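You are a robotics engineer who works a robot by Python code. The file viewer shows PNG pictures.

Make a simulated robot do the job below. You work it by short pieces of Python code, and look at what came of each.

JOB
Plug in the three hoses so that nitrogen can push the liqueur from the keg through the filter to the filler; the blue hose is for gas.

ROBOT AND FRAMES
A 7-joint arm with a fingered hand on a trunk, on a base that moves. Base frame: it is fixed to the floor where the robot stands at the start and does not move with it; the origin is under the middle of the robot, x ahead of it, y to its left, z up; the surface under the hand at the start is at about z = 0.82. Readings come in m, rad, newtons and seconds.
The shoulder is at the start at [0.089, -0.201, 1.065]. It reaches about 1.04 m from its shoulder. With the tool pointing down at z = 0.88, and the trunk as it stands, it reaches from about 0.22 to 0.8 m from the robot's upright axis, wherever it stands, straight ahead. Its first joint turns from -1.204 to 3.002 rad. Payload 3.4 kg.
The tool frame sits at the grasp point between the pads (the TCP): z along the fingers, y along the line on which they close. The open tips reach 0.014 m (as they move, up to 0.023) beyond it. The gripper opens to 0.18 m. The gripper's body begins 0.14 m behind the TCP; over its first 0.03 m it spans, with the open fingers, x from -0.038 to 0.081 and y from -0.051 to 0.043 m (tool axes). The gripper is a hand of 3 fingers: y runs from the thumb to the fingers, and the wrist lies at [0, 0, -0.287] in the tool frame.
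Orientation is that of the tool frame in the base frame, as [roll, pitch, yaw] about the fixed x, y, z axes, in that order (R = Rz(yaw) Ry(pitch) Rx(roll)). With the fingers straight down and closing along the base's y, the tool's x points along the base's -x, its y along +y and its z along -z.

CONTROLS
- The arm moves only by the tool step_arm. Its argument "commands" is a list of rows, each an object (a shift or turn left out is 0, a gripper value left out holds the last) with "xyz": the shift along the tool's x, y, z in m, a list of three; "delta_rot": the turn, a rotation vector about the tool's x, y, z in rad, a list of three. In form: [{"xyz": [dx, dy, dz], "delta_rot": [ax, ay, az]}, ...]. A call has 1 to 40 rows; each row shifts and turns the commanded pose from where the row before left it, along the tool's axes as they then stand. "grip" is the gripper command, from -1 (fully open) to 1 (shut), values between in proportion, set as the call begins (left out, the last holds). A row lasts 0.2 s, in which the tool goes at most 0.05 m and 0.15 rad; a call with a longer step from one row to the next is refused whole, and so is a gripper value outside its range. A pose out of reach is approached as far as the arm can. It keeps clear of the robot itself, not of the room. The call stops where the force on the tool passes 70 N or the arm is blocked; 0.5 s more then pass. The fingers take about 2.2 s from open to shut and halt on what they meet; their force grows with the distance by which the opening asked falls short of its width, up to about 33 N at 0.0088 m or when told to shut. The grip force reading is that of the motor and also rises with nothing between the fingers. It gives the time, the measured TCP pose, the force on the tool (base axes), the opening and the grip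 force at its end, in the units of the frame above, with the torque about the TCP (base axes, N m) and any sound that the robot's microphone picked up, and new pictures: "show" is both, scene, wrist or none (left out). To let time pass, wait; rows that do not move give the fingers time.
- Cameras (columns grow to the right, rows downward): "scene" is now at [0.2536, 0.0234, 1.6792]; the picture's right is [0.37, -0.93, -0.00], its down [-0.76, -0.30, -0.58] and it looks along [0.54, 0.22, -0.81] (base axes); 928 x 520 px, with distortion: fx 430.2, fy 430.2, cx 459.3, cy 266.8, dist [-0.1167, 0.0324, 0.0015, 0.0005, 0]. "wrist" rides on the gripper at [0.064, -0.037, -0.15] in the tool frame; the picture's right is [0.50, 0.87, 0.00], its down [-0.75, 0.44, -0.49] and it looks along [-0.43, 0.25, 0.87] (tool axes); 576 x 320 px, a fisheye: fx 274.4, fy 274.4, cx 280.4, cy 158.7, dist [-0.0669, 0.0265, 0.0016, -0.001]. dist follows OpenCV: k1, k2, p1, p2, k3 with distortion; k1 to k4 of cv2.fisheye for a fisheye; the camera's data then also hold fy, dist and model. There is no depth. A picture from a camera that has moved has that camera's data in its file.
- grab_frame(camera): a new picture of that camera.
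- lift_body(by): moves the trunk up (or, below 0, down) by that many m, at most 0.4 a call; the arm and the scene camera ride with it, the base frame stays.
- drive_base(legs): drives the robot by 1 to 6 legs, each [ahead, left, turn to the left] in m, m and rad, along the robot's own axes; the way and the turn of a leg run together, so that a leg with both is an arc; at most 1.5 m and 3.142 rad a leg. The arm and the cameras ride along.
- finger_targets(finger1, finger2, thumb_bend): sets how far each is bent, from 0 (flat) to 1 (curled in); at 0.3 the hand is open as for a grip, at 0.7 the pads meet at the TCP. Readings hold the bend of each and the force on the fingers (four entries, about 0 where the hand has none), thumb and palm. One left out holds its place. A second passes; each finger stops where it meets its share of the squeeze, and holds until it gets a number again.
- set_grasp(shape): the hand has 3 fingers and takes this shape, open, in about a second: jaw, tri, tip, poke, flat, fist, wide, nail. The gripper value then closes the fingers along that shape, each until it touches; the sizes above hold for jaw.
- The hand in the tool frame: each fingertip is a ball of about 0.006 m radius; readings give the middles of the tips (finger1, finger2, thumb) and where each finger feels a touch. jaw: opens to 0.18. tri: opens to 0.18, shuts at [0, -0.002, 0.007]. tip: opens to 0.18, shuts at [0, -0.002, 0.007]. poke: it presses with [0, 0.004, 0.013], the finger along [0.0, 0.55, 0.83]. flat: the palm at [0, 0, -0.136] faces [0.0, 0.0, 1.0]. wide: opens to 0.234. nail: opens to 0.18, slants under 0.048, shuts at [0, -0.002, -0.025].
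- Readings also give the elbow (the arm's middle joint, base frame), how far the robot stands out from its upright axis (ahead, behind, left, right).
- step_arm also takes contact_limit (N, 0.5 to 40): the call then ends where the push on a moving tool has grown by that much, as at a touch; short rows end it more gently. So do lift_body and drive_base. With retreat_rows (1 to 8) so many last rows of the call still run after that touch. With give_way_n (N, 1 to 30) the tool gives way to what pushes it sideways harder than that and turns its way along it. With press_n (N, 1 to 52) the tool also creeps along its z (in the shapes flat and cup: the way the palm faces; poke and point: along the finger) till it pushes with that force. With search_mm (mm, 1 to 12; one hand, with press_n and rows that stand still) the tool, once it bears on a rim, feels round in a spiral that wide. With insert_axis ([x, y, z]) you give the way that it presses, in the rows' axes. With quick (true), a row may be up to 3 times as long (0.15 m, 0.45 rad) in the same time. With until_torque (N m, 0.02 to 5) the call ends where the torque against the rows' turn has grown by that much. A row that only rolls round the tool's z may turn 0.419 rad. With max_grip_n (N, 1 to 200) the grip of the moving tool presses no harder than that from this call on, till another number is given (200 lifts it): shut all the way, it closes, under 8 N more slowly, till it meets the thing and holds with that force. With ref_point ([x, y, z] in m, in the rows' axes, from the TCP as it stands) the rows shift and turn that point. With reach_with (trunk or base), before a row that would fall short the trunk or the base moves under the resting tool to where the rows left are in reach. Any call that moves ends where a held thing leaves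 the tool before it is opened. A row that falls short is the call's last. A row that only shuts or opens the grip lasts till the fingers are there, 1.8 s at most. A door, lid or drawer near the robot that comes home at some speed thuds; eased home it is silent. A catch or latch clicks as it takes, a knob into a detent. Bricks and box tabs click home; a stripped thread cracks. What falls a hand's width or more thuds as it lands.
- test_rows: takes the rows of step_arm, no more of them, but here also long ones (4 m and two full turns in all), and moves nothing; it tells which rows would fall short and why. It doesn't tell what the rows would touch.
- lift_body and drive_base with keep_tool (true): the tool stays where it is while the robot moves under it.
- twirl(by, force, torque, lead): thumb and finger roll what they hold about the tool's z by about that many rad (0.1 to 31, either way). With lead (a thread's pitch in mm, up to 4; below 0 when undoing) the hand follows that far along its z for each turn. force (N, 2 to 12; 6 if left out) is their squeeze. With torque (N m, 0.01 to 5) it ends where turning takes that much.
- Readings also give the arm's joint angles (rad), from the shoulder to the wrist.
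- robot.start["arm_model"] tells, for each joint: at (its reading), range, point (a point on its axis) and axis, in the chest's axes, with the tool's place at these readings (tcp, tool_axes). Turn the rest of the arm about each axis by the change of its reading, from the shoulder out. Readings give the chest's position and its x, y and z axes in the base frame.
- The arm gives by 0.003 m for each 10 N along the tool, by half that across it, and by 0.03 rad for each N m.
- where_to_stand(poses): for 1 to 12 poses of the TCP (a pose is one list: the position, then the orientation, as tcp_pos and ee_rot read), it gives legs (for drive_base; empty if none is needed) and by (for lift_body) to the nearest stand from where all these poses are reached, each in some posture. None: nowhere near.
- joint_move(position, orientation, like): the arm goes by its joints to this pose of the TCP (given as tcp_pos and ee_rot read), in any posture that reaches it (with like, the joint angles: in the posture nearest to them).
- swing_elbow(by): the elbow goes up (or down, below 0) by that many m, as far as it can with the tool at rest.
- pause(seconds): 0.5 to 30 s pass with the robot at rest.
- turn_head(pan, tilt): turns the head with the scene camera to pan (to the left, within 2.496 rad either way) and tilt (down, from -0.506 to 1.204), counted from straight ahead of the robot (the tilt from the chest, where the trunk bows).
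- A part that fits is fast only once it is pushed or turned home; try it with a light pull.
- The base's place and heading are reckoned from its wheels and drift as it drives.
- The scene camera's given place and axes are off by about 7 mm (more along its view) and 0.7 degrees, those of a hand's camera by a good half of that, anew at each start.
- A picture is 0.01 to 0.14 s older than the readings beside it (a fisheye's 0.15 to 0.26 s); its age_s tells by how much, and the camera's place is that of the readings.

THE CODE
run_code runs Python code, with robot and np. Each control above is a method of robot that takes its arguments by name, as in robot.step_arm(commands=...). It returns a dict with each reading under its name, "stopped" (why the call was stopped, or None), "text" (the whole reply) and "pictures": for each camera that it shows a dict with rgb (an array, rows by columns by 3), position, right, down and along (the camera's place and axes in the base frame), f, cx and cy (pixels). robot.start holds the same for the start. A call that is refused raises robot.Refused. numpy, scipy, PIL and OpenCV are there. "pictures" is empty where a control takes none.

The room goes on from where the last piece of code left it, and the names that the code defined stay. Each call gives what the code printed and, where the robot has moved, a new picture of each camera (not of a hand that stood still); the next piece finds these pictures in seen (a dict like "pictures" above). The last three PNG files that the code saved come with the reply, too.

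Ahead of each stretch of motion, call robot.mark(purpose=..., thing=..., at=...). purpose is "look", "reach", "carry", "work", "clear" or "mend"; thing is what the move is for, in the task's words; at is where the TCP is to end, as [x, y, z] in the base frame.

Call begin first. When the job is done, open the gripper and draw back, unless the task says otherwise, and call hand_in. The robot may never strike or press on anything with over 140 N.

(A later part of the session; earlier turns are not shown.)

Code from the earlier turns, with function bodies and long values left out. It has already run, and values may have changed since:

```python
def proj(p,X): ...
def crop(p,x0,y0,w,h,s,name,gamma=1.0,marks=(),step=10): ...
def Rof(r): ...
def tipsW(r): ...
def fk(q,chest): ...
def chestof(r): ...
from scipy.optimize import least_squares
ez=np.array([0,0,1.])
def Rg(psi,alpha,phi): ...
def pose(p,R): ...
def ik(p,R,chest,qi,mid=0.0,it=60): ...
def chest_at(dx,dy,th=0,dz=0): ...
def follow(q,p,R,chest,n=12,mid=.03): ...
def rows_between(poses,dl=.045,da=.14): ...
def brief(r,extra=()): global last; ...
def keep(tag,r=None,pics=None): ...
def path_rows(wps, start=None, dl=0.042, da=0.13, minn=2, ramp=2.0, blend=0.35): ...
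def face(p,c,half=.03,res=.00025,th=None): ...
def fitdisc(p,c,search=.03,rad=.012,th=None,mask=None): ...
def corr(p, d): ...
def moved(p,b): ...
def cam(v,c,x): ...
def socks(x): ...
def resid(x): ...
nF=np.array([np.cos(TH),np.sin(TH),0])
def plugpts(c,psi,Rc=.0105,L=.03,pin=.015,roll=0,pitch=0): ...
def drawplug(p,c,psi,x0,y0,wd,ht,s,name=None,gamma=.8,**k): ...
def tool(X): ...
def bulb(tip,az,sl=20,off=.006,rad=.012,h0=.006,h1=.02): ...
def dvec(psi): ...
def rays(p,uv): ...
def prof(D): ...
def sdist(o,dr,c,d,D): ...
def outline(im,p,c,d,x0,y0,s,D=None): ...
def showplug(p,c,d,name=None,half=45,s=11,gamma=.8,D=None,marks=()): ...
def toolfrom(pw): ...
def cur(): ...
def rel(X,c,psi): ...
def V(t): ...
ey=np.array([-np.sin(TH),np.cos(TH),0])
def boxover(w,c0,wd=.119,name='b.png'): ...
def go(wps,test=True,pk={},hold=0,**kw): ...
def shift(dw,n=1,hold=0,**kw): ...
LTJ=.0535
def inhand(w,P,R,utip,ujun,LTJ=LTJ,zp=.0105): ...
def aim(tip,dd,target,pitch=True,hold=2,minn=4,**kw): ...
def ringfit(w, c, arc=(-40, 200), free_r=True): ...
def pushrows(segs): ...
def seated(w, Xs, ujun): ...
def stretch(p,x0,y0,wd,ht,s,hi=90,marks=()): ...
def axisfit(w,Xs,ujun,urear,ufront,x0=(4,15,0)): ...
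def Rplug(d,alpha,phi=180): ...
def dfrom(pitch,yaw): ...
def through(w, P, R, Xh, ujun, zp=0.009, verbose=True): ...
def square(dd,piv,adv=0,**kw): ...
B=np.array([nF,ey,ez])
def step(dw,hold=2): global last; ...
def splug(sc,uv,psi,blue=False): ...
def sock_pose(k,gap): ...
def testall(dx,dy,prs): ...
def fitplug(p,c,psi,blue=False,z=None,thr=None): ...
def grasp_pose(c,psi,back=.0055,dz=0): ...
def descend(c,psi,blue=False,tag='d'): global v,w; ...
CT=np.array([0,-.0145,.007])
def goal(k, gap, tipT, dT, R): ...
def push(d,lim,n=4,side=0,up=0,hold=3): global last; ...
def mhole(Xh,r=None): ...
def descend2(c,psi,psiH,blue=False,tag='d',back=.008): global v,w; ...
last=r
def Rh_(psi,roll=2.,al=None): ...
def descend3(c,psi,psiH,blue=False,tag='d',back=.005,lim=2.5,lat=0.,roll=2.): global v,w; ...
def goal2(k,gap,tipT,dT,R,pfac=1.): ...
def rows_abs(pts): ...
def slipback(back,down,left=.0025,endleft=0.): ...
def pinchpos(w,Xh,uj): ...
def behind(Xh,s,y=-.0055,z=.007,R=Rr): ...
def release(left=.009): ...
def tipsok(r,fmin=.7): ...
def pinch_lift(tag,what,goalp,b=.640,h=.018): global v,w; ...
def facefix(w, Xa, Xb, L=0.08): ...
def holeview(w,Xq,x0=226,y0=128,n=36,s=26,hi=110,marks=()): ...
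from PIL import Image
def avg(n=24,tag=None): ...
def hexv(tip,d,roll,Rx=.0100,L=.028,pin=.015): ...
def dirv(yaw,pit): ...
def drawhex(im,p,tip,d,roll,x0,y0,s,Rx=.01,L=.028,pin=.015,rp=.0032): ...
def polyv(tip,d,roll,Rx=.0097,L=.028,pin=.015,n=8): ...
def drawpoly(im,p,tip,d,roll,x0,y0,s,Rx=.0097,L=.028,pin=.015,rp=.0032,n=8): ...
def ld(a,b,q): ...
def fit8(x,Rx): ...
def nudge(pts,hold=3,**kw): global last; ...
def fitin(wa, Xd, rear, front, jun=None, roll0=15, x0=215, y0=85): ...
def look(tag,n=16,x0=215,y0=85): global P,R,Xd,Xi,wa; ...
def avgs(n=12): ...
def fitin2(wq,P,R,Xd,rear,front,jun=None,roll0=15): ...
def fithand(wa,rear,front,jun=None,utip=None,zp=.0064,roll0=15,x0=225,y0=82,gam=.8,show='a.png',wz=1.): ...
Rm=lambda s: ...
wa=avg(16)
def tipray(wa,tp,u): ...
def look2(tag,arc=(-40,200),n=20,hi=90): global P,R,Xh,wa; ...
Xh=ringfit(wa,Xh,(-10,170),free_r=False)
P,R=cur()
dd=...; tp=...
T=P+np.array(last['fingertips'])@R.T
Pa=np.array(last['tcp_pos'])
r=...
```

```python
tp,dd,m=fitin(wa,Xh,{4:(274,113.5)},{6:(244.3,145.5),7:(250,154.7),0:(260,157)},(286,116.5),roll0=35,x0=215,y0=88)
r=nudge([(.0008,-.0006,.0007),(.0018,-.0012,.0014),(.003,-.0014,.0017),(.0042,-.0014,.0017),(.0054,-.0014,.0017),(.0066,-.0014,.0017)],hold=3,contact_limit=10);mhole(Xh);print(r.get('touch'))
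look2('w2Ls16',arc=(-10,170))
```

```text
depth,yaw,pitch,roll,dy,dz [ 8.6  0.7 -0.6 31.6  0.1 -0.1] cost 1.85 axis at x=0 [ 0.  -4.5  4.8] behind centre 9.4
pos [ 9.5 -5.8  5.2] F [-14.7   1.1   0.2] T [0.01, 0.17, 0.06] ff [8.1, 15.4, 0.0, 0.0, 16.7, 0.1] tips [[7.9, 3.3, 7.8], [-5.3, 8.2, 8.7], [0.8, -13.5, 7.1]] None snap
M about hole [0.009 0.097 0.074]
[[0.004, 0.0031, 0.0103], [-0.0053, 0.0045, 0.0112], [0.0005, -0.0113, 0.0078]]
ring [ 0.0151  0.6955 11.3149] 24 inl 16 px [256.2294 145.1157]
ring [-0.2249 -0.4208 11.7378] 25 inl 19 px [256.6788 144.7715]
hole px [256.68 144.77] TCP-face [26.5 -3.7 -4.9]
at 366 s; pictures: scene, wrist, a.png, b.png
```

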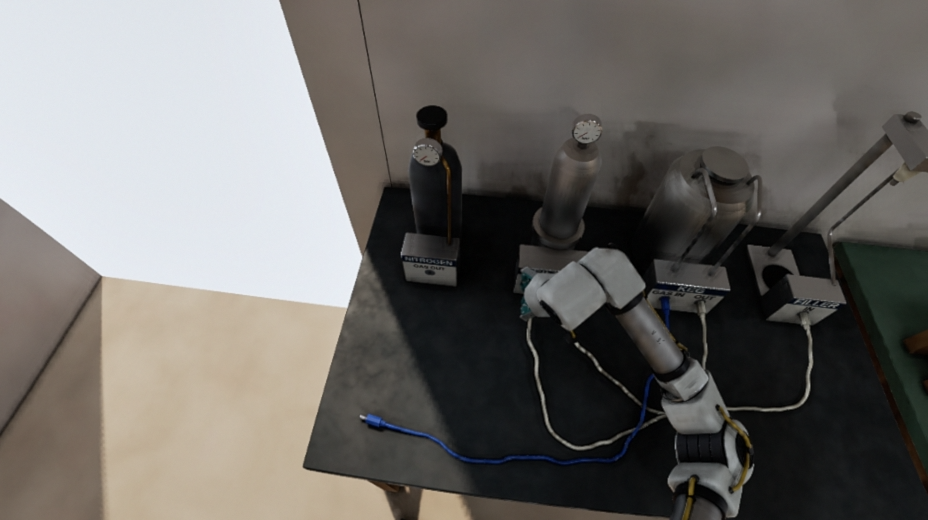

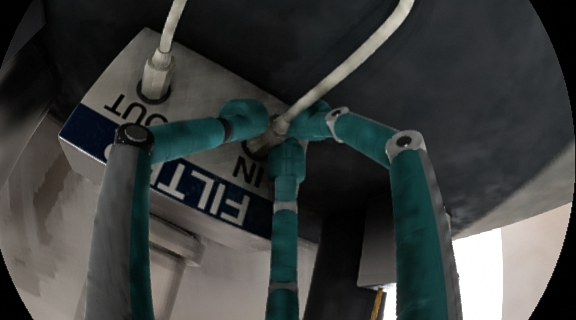

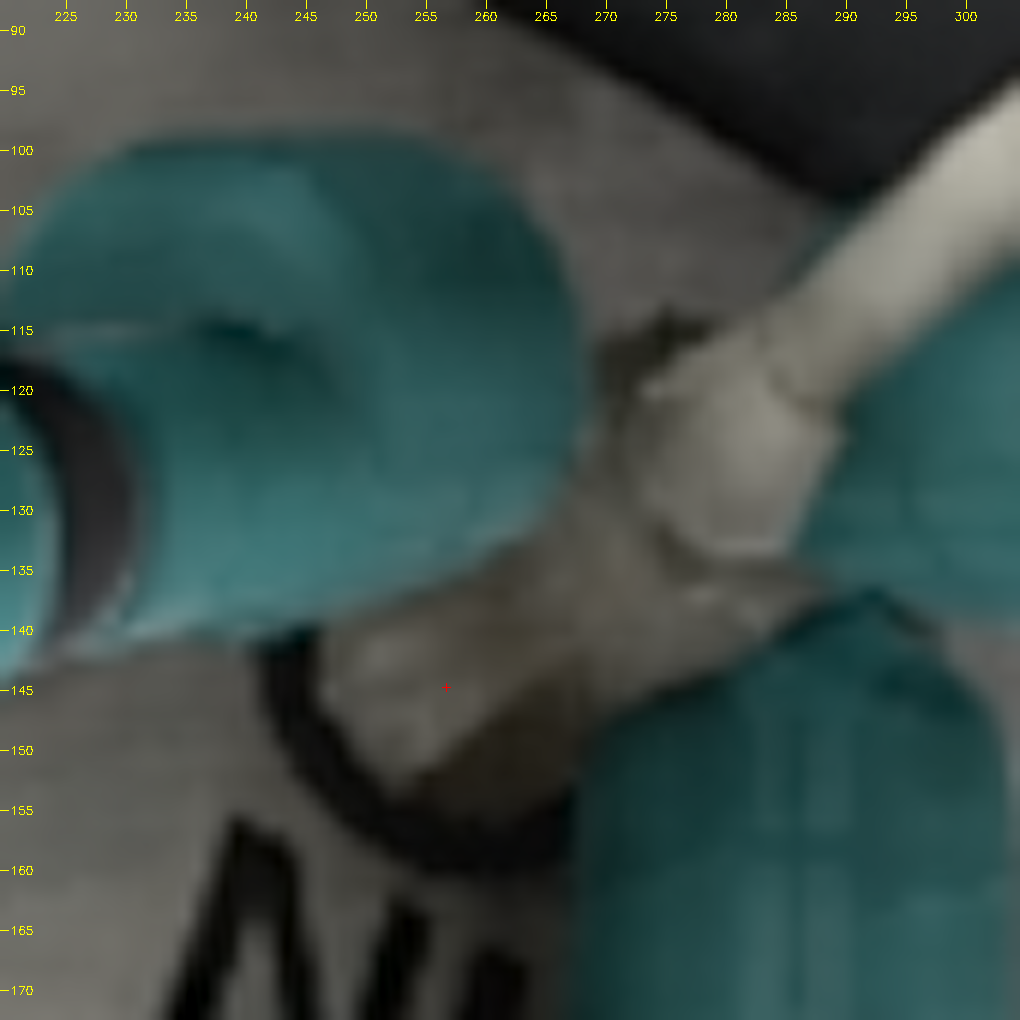

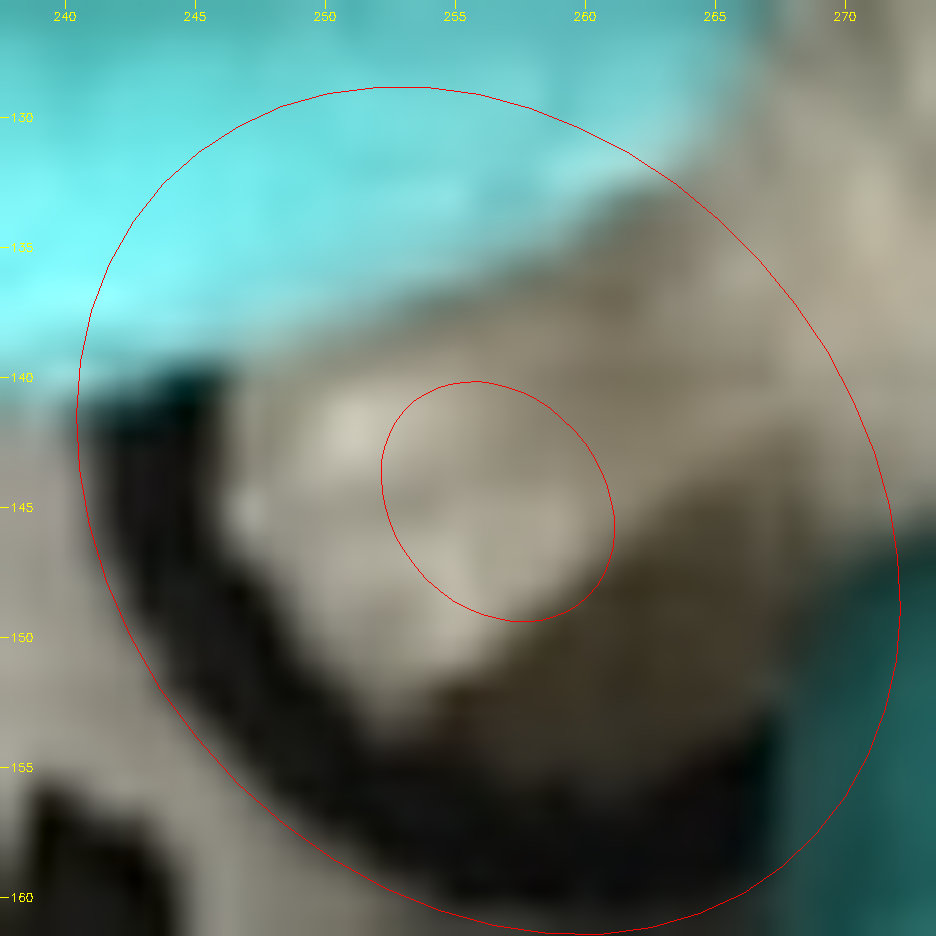

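```python
r=nudge([(.001,0,.0002),(.002,0,.0004)],hold=1,contact_limit=7)
robot.mark(purpose="work",thing="light pull on the plug in FILTER IN",at=[float(x) for x in np.array(last['tcp_pos'])-nF*.005])
r=nudge([(-.0015,.0002,-.0002),(-.003,.0004,-.0004),(-.0045,.0006,-.0006),(-.006,.0008,-.0008),(-.0075,.001,-.001)],hold=3);mhole(Xh);print(r.get('touch'))
look2('w2Lpull',arc=(-10,170))
```

```text
pos [11.4 -5.4  6.6] F [-14.9  -1.7   2. ] T [-0.03, 0.14, 0.13] ff [9.9, 14.0, 0.0, 0.0, 17.3, 0.0] tips [[9.1, 5.1, 8.4], [-5.1, 9.0, 8.3], [-0.6, -14.1, 9.1]] None None
pos [ 9.5 -5.3  6.9] F [-3.4  0.3  1.6] T [-0.01, 0.01, 0.14] ff [7.6, 13.3, 0.0, 0.0, 14.3, 0.0] tips [[6.6, 5.1, 8.4], [-8.3, 7.8, 9.2], [0.1, -13.4, 7.2]] None None
M about hole [-0.006  0.033  0.143]
[[0.0043, 0.0041, 0.0111], [-0.0085, 0.004, 0.0139], [-0.0005, -0.0112, 0.0091]]
ring [ 0.6117  0.2498 11.0573] 27 inl 14 px [255.2695 144.5968]
ring [-0.1769 -1.3423 12.2858] 28 inl 18 px [256.0259 143.144 ]
hole px [256.03 143.14] TCP-face [28.1 -4.  -6.5]
at 369 s; pictures: scene, wrist, a.png, b.png
```

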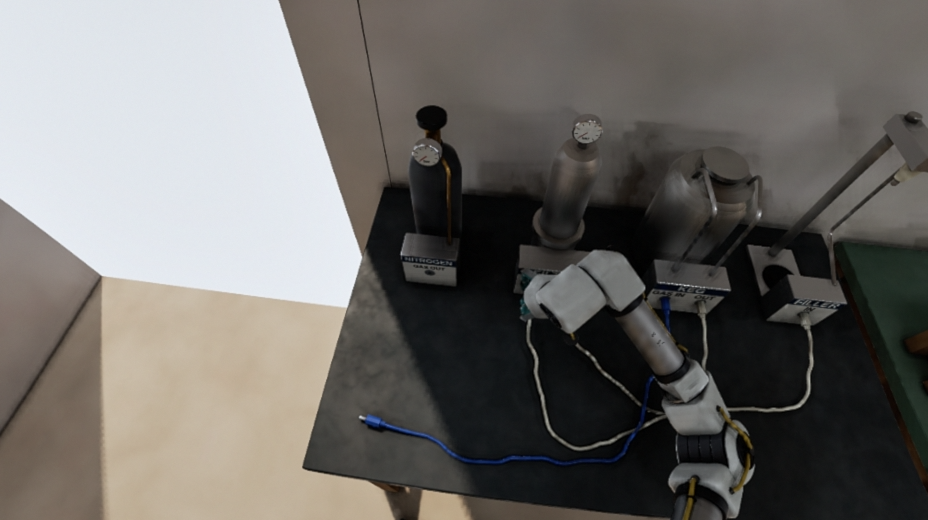

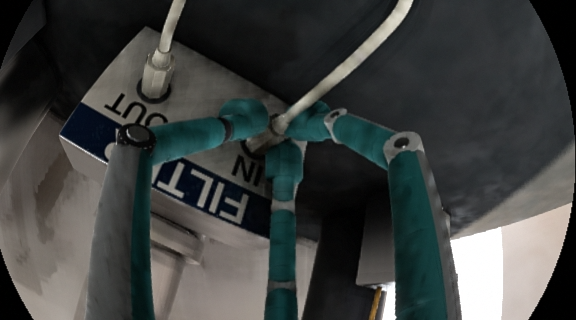

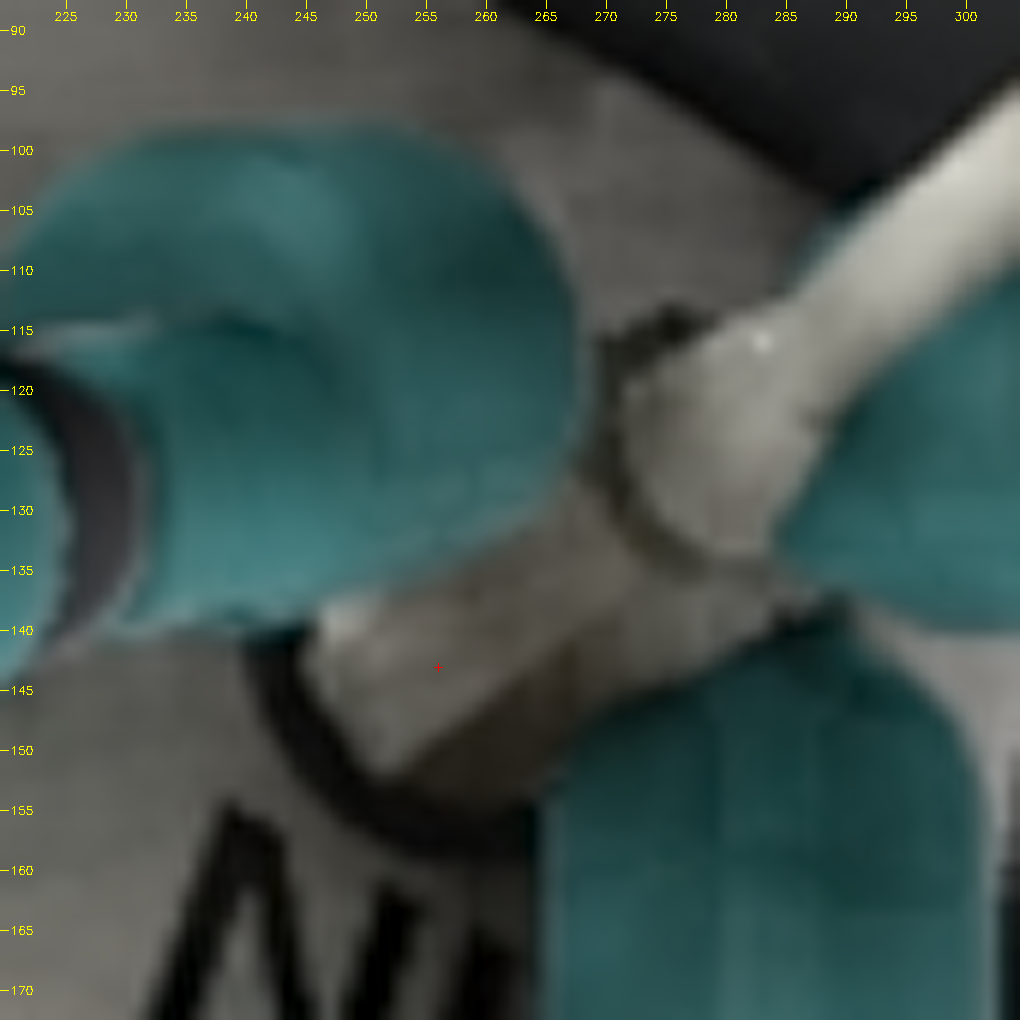

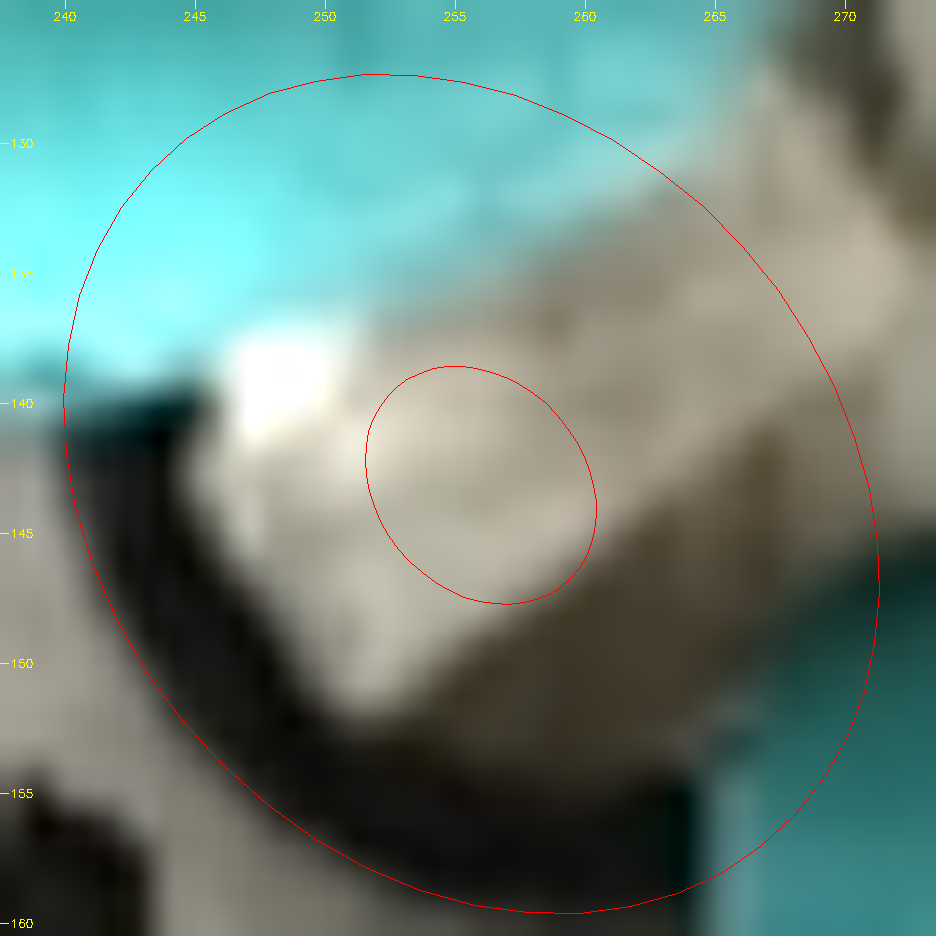

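```python
r=nudge([(-.0012,0,-.0002),(-.0024,0,-.0004),(-.0036,0,-.0006),(-.0048,0,-.0008)],hold=3,contact_limit=10);mhole(Xh);print(r.get('touch'))
look2('w2Lpull2',arc=(-10,170))
```

```text
pos [ 8.9 -6.9  4.9] F [3.5 1.  2.1] T [-0.01, -0.12, 0.07] ff [1.1, 14.7, 0.0, 0.0, 16.5, 0.0] tips [[7.3, 3.8, 6.2], [-8.3, 6.9, 8.4], [-0.3, -15.0, 9.4]] None None
M about hole [-0.014 -0.037  0.034]
[[0.0022, 0.0023, 0.0097], [-0.0081, 0.005, 0.0134], [-0.0001, -0.0117, 0.0089]]
ring [-0.2975  1.4798 12.3314] 27 inl 16 px [256.5842 145.0305]
ring [ 0.2374  1.0407 11.3179] 28 inl 17 px [255.8721 146.0981]
hole px [255.87 146.1 ] TCP-face [28.6 -3.4 -4.5]
at 371 s; pictures: scene, wrist, a.png, b.png
```

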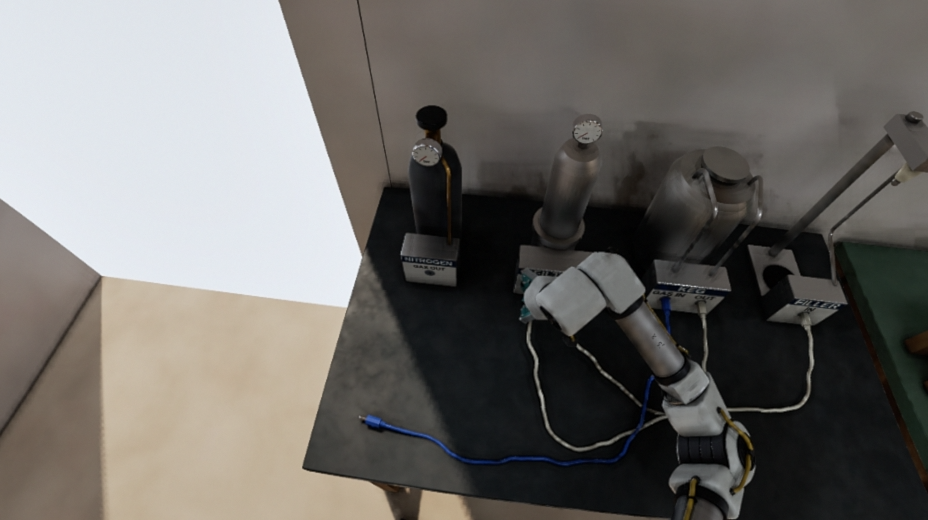

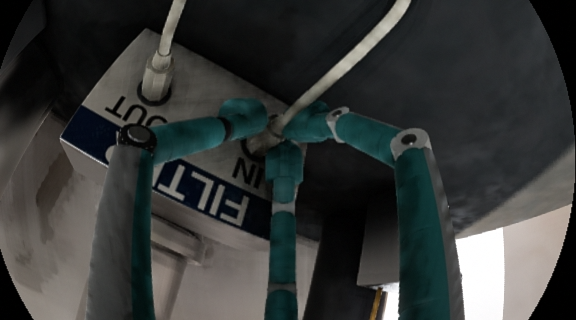

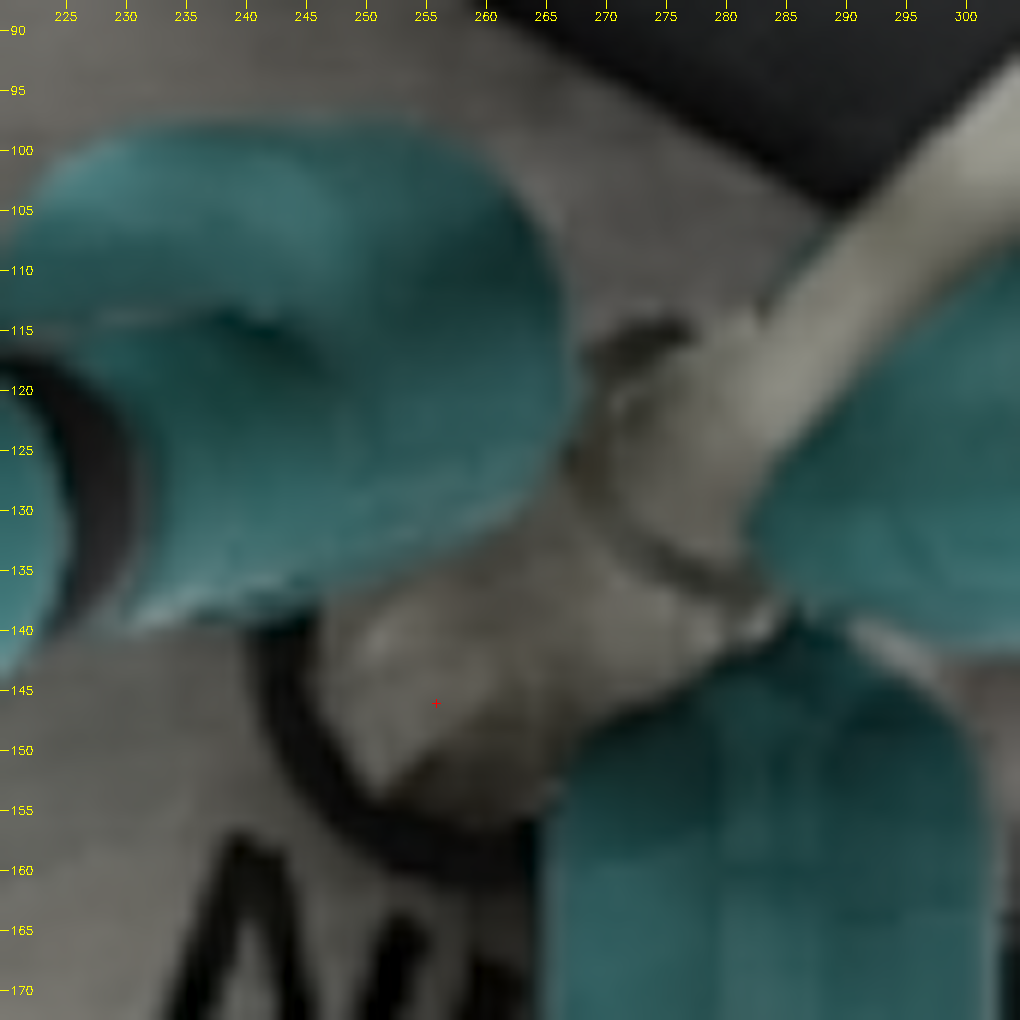

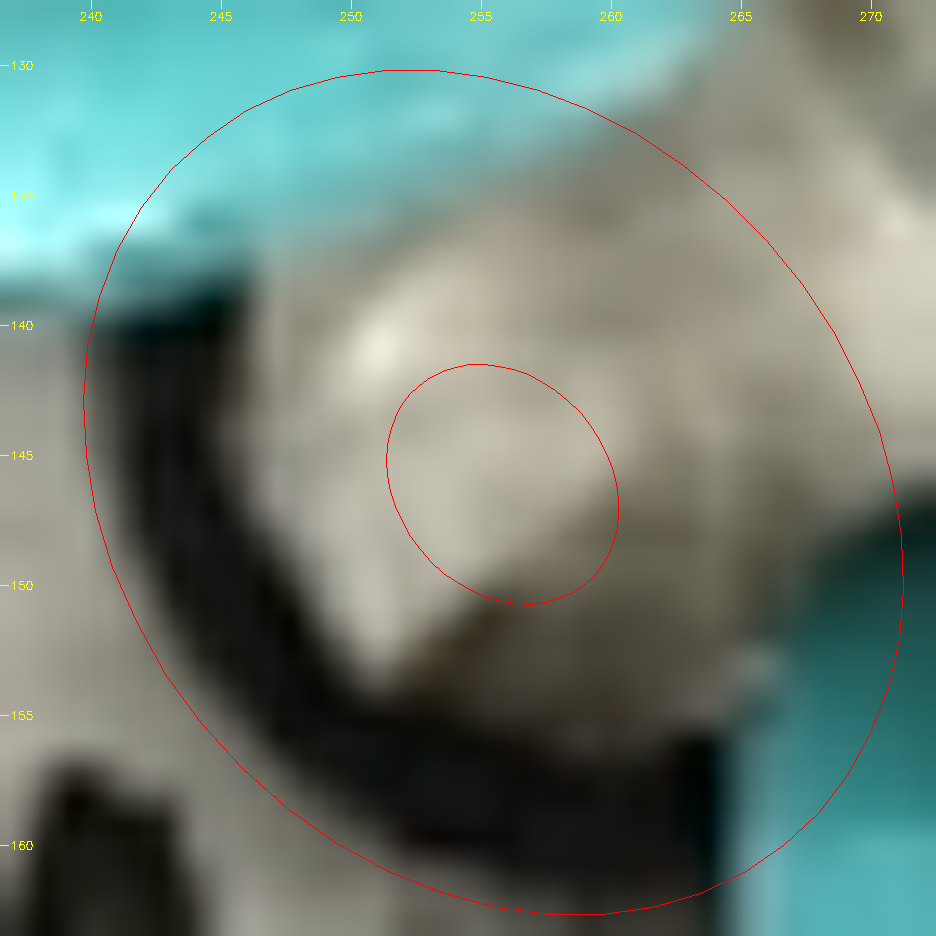

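```python
P,R=cur()
robot.mark(purpose="clear",thing="white hose plug in FILTER IN",at=[float(x) for x in P-nF*.02+ey*.009+ez*.04])
r=robot.finger_targets(thumb_bend=.572);brief(r)
wps=[(P-nF*.002+ey*.009+ez*.002,R)]
r=go(wps,pk=dict(dl=.006,ramp=1),hold=2)
if r and r['stopped'] and 'left the tool' in r['stopped']:
    r=go(wps,pk=dict(dl=.006,ramp=1),hold=2)
Xh=np.array([.8103,.3895,.8725])
look2('w2Lrel',arc=(-40,200))
```

```text
{'stopped': None, 't': 372.1, 'tcp_pos': [0.7787, 0.3919, 0.8777], 'ee_rot': [3.089, 0.54, -3.05], 'force': [0.6, 2.5, 1.8], 'torque': [0.03, -0.01, 0.01], 'finger_gap': 0.0269, 'gripper_force': 1.0, 'bend': [0.69, 0.68, 0.57], 'finger forces': [0.3, 2.2, 0.0, 0.0, 0.0, 0.0], 'fingertips': [[0.0068, 0.0042, 0.0073], [-0.0067, 0.0074, 0.0083], [-0.0001, -0.0373, 0.0079]], 'joint angles': [1.415, 0.569, -0.82, 1.756, -2.218, 1.726, 2.313]}
  + mean force [1.16, 4.13, 2.23]
  + touch [None, [-0.0061, 0.003, 0.0099], None]
{'stopped': None, 't': 373.5, 'tcp_pos': [0.7785, 0.4004, 0.8803], 'ee_rot': [3.102, 0.547, -3.045], 'force': [-0.5, 0.3, 0.0], 'torque': [-0.04, -0.02, -0.02], 'finger_gap': 0.0249, 'gripper_force': 0.0, 'bend': [0.7, 0.7, 0.57], 'finger forces': [0.1, 0.0, 0.0, 0.1, 0.0, 0.0], 'fingertips': [[0.0064, 0.0032, 0.0059], [-0.0054, 0.0058, 0.0074], [0.0003, -0.0359, 0.0078]], 'joint angles': [1.428, 0.546, -0.831, 1.756, -2.236, 1.74, 2.328]}
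  + mean force [0.23, 1.0, 0.59]
  + joints allow a turn about the tool's z of [0.873, -5.585]
rows 2 err mm [-0.8495 -0.6837 -0.618 ] deg [-0.5464 -0.1306 -0.1572]
ring [ 0.2696  1.5902 12.089 ] 39 inl 32 px [244.675  138.6067]
ring [-0.002  -0.0307 12.1081] 37 inl 30 px [244.691  138.5727]
hole px [244.69 138.57] TCP-face [ 30.2 -12.3  -6.6]
at 373 s; pictures: scene, wrist, a.png, b.png
```

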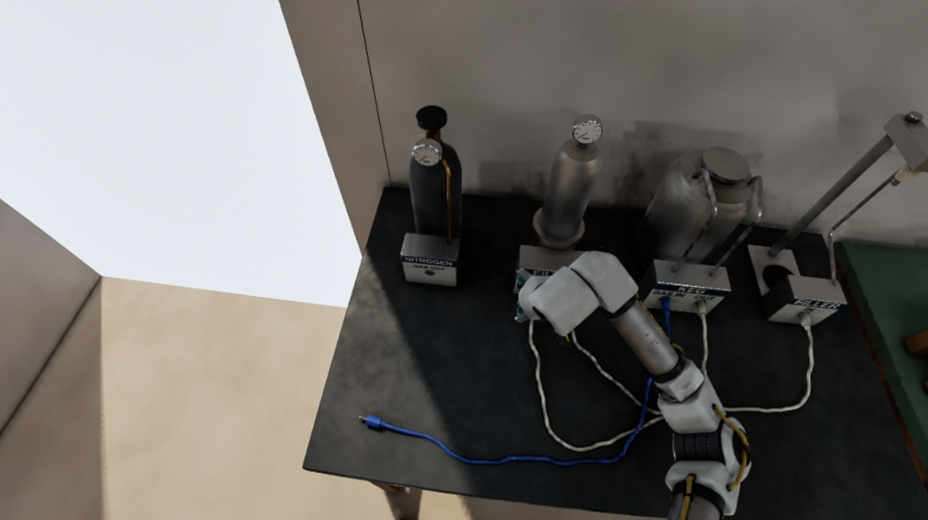

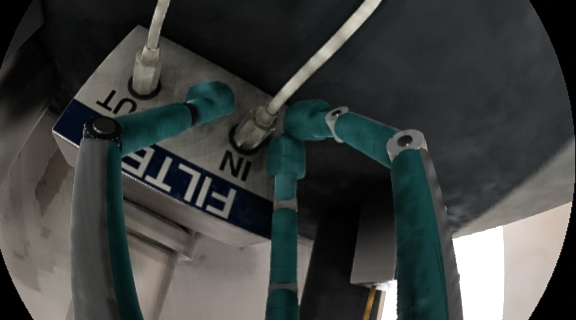

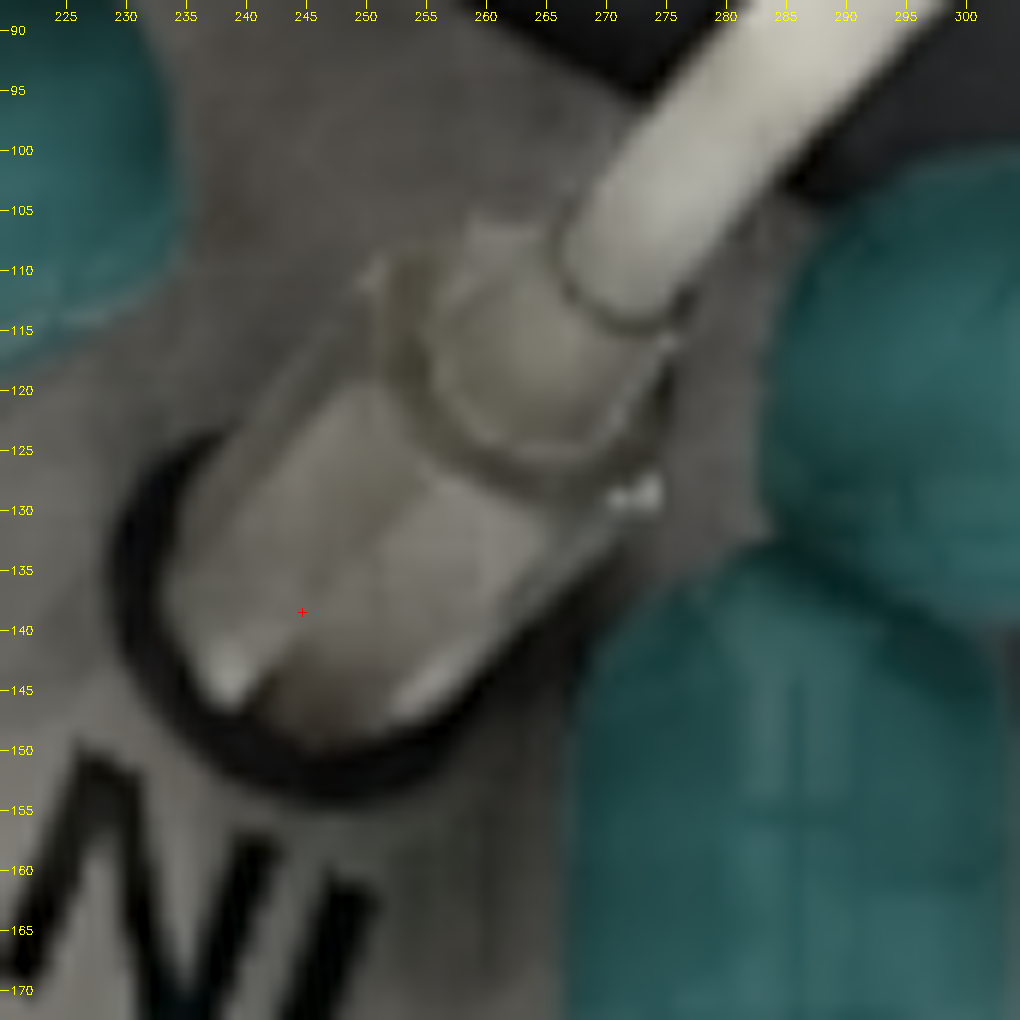

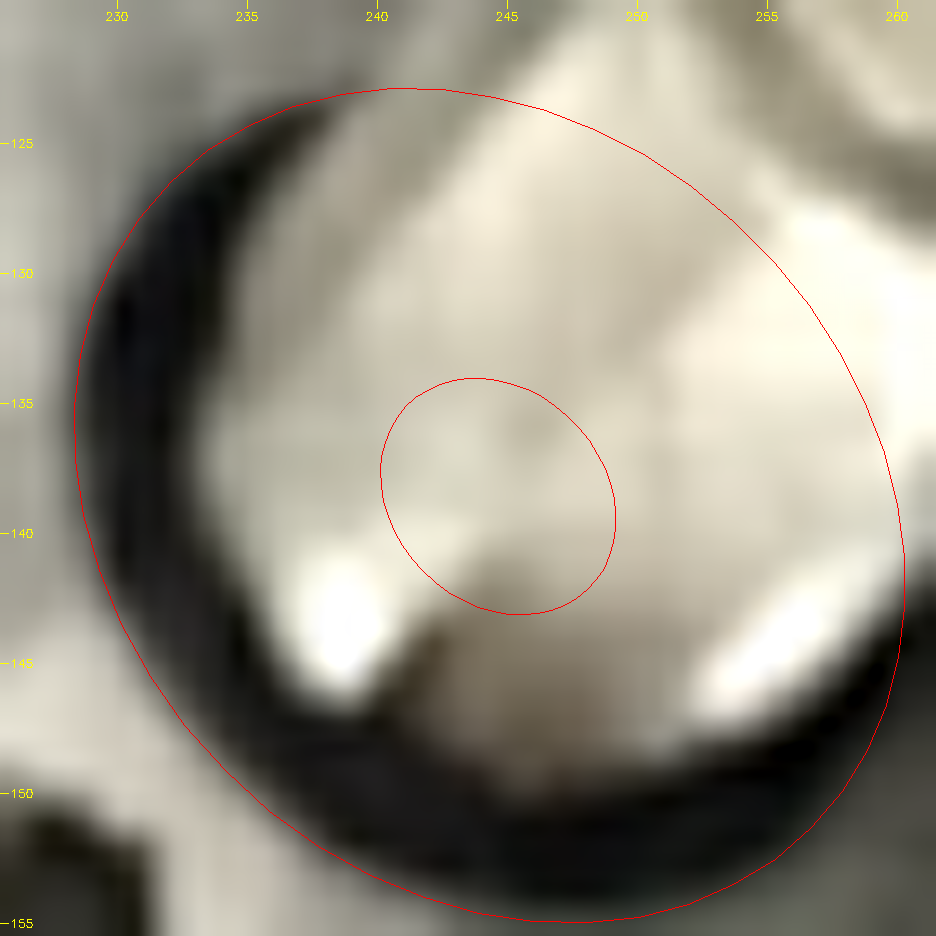

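```python
tp,dd,m=fitin(wa,Xh,{7:(255.5,127),0:(265.5,132),6:(250.7,118)},{5:(235,128.5),6:(233,137),7:(238,146.7),0:(247,150.3)},(272,108.5),roll0=28)
sa=avgs()
cB,psB=splug(sa,(374,423),88,blue=True);print(cB,psB)
im=crop(sa,335,390,110,70,10,None,.8);outline(im,sa,cB,dvec(psB),335,390,10);Image.fromarray(im).save('b.png')
Image.fromarray(crop(sa,380,230,400,250,3,None,.7,step=20)).save('c.png')
P,R=cur();Rh=Rh_(psB,2);ph=cB-.004*dvec(psB)-Rh@CT+[0,0,.025]
wps=[(P-nF*.008+ey*.002+ez*.03,R),(np.array([.70,.47,.93]),Rh_(20,2)),(np.array([.56,.60,.915]),Rh_(62,2)),(ph+[0,0,.015],Rh),(ph,Rh)]
rows=path_rows(wps);print(len(rows),robot.test_rows(commands=rows)['text'])
```

```text
depth,yaw,pitch,roll,dy,dz [14.   1.2  0.2 27.5  0.1 -0.2] cost 2.46 axis at x=0 [  0.  -13.4   7.5] behind centre 10.1
[0.4798 0.6725 0.8305] 82.0297224011284
15 every row is in reach
fingertips at the last pose, as now bent (base frame): [[0.46, 0.667, 0.853], [0.46, 0.677, 0.86], [0.5, 0.667, 0.854]]
at 373 s; pictures: scene, wrist, a.png, b.png, c.png
```

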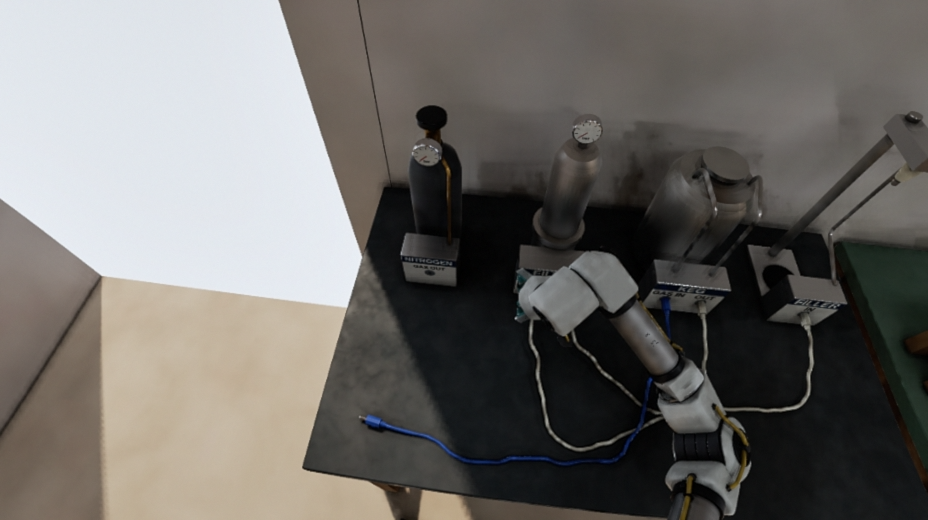

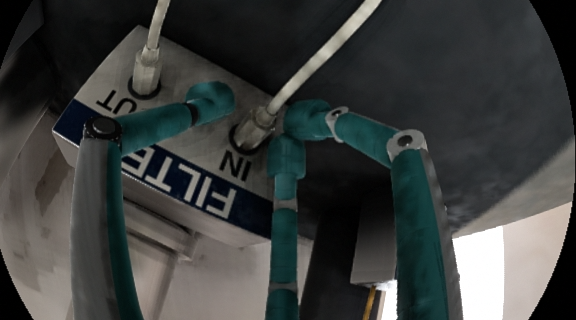

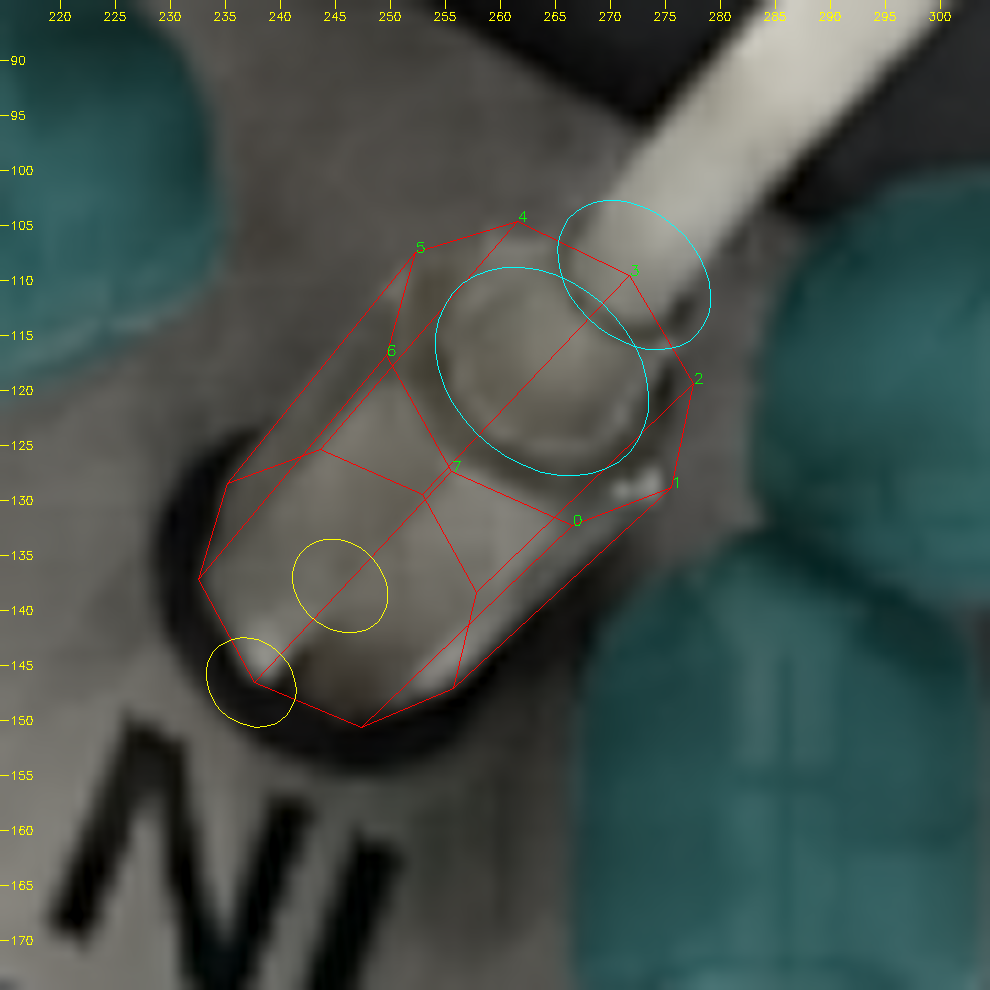

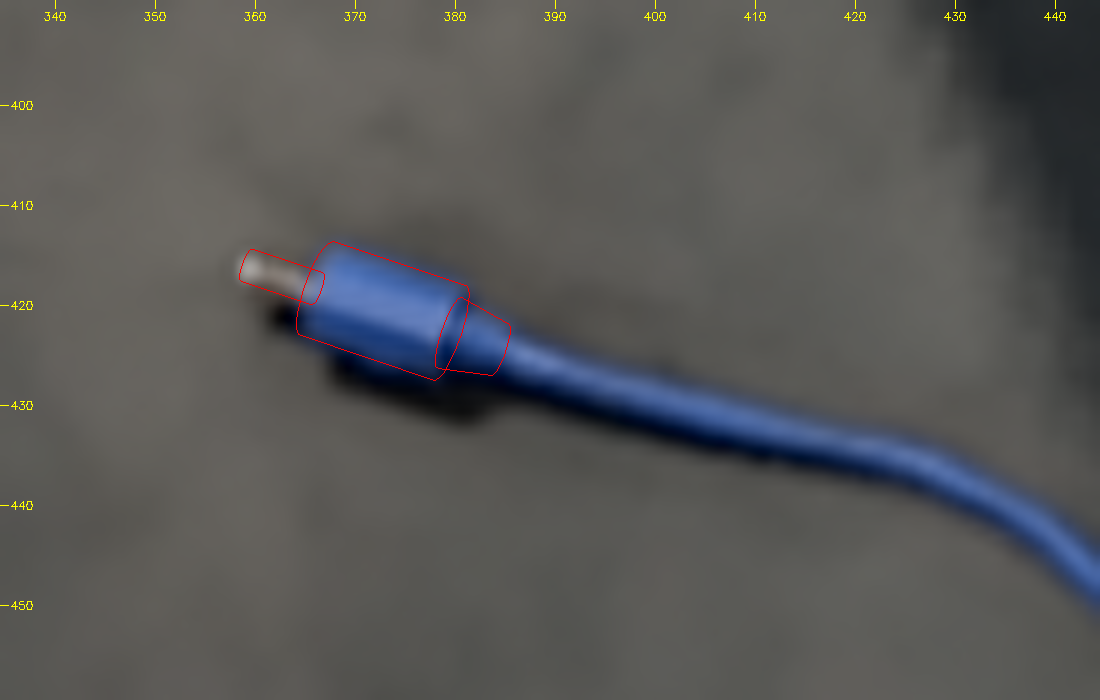

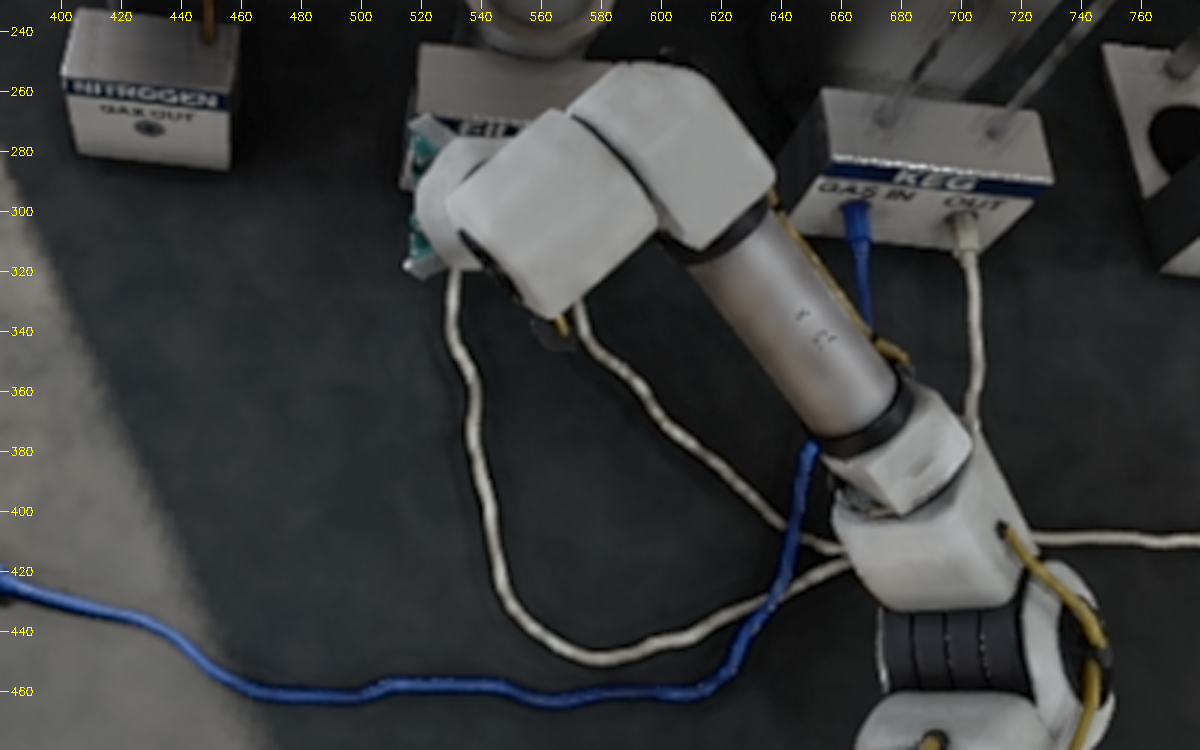

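```python
robot.mark(purpose="reach",thing="free end of the blue gas hose",at=[float(x) for x in ph-[0,0,.025]])
r=go(wps,hold=3,pk=dict(dl=.038))
keep('bLh');wa=avg(12);w=wa
c1,ps1,_=fitplug(w,cB,psB,True);print(c1,ps1)
P,R=cur();T=P+np.array(last['fingertips'])@R.T;print(rel(T,c1,ps1))
showplug(w,c1,dvec(ps1),'a.png',half=60,s=8,marks=list(proj(w,T)))
```

```text
{'stopped': None, 't': 377.4, 'tcp_pos': [0.4638, 0.6662, 0.8624], 'ee_rot': [3.103, 0.559, -1.734], 'force': [-0.5, 0.2, 0.2], 'torque': [-0.01, 0.02, 0.01], 'finger_gap': 0.0245, 'gripper_force': 0.1, 'bend': [0.7, 0.7, 0.57], 'finger forces': [0.0, 0.0, 0.0, 0.1, 0.0, 0.0], 'fingertips': [[0.0064, 0.0032, 0.0059], [-0.006, 0.0034, 0.007], [0.0007, -0.0361, 0.0068]], 'joint angles': [1.381, 0.223, -1.037, 2.068, -1.868, 1.578, 1.799]}
  + mean force [-0.19, 0.08, 0.05]
  + joints allow a turn about the tool's z of [1.396, -4.887]
rows 16 err mm [-0.8154 -0.6579  0.4612] deg [ 0.0294 -0.1309 -0.2091]
[0.4823 0.6771 0.8305] 83.10760331954526
[[-12.8639  19.9291  23.3439]
 [ -1.7813  19.7198  29.0133]
 [ -8.3228 -19.5211  24.2656]]
at 377 s; pictures: scene, wrist, a.png
```

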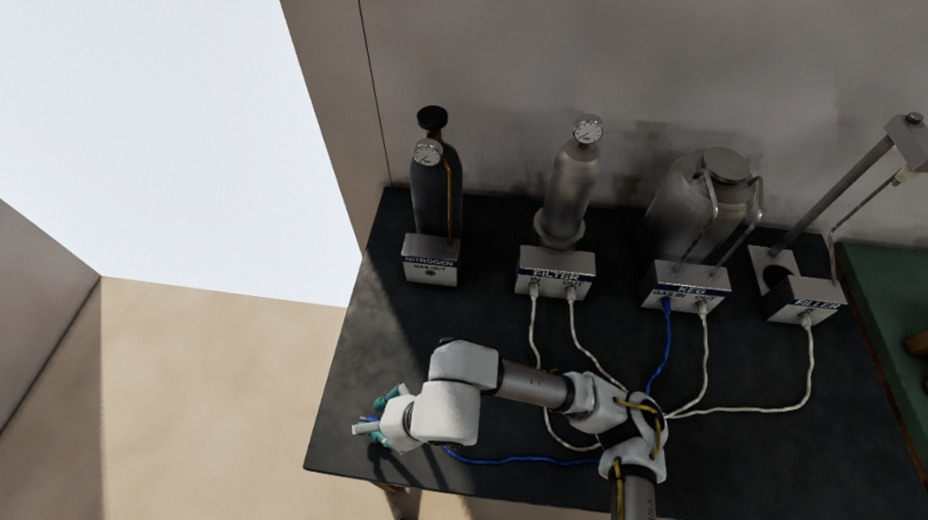

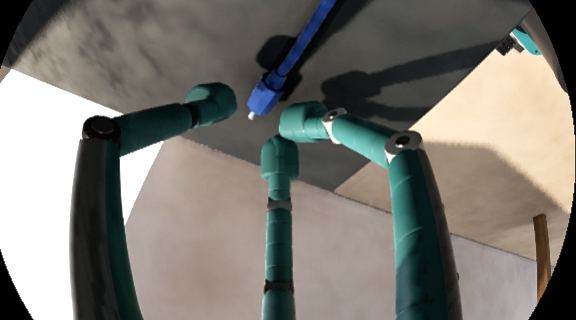

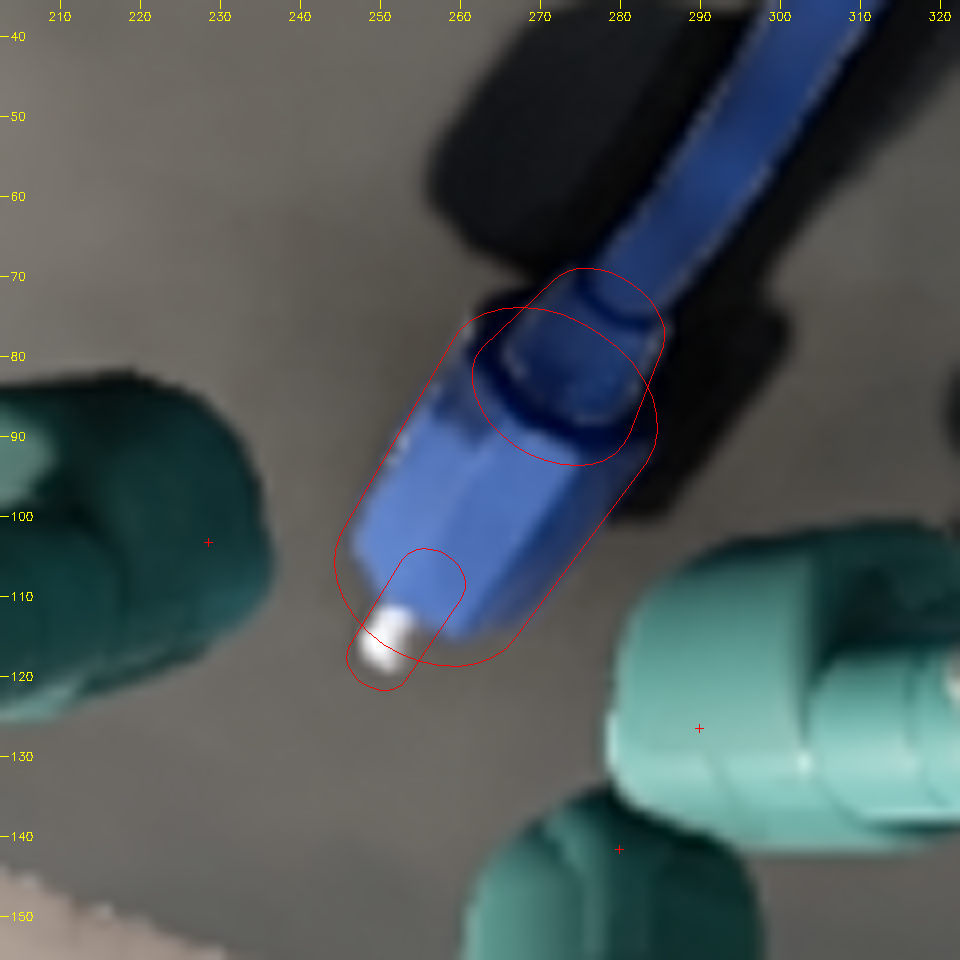

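```python
def fittab(wa,c,psi,rear,front,jun,utip,z=.8305,roll0=22,x0=225,y0=55):
    def f(x):
        d=dvec(x[2]);tp=np.array([x[0]/1e3,x[1]/1e3,z])+d*.029;Fv,Rv,l,u=polyv(tp,d,np.radians(x[3]),.0095);fr=proj(wa,Fv);r_=proj(wa,Rv);res=[]
        for i,q in rear.items(): res+=list(r_[i]-q)
        for i,q in front.items(): res+=list(fr[i]-q)
        if jun is not None: res+=list(.8*(proj(wa,tp-d*LTJ)-jun))
        if utip is not None: res+=list(.8*(proj(wa,tp)-utip))
        return res
    o=least_squares(f,[c[0]*1e3,c[1]*1e3,psi,roll0]);x=o.x;c=np.array([x[0]/1e3,x[1]/1e3,z]);d=dvec(x[2]);print(x,o.cost)
    Image.fromarray(drawpoly(crop(wa,x0,y0,80,80,13,None,.7,step=5),wa,c+d*.029,d,np.radians(x[3]),x0,y0,13,Rx=.0095)).save('a.png')
    return c,x[2]
c1,ps1=fittab(wa,c1,ps1,{7:(265,87.5),0:(275.5,92)},{6:(246.5,104),0:(260.5,115.5)},(280.5,71.5),(250.5,115.3));print(rel(T,c1,ps1))
```

```text
[482.136  672.8009  83.8138  25.4936] 1.7089703241063612
[[ -8.319   20.3807  23.3439]
 [  2.7602  20.0348  29.0133]
 [ -4.2645 -19.1225  24.2656]]
at 377 s; pictures: a.png
```

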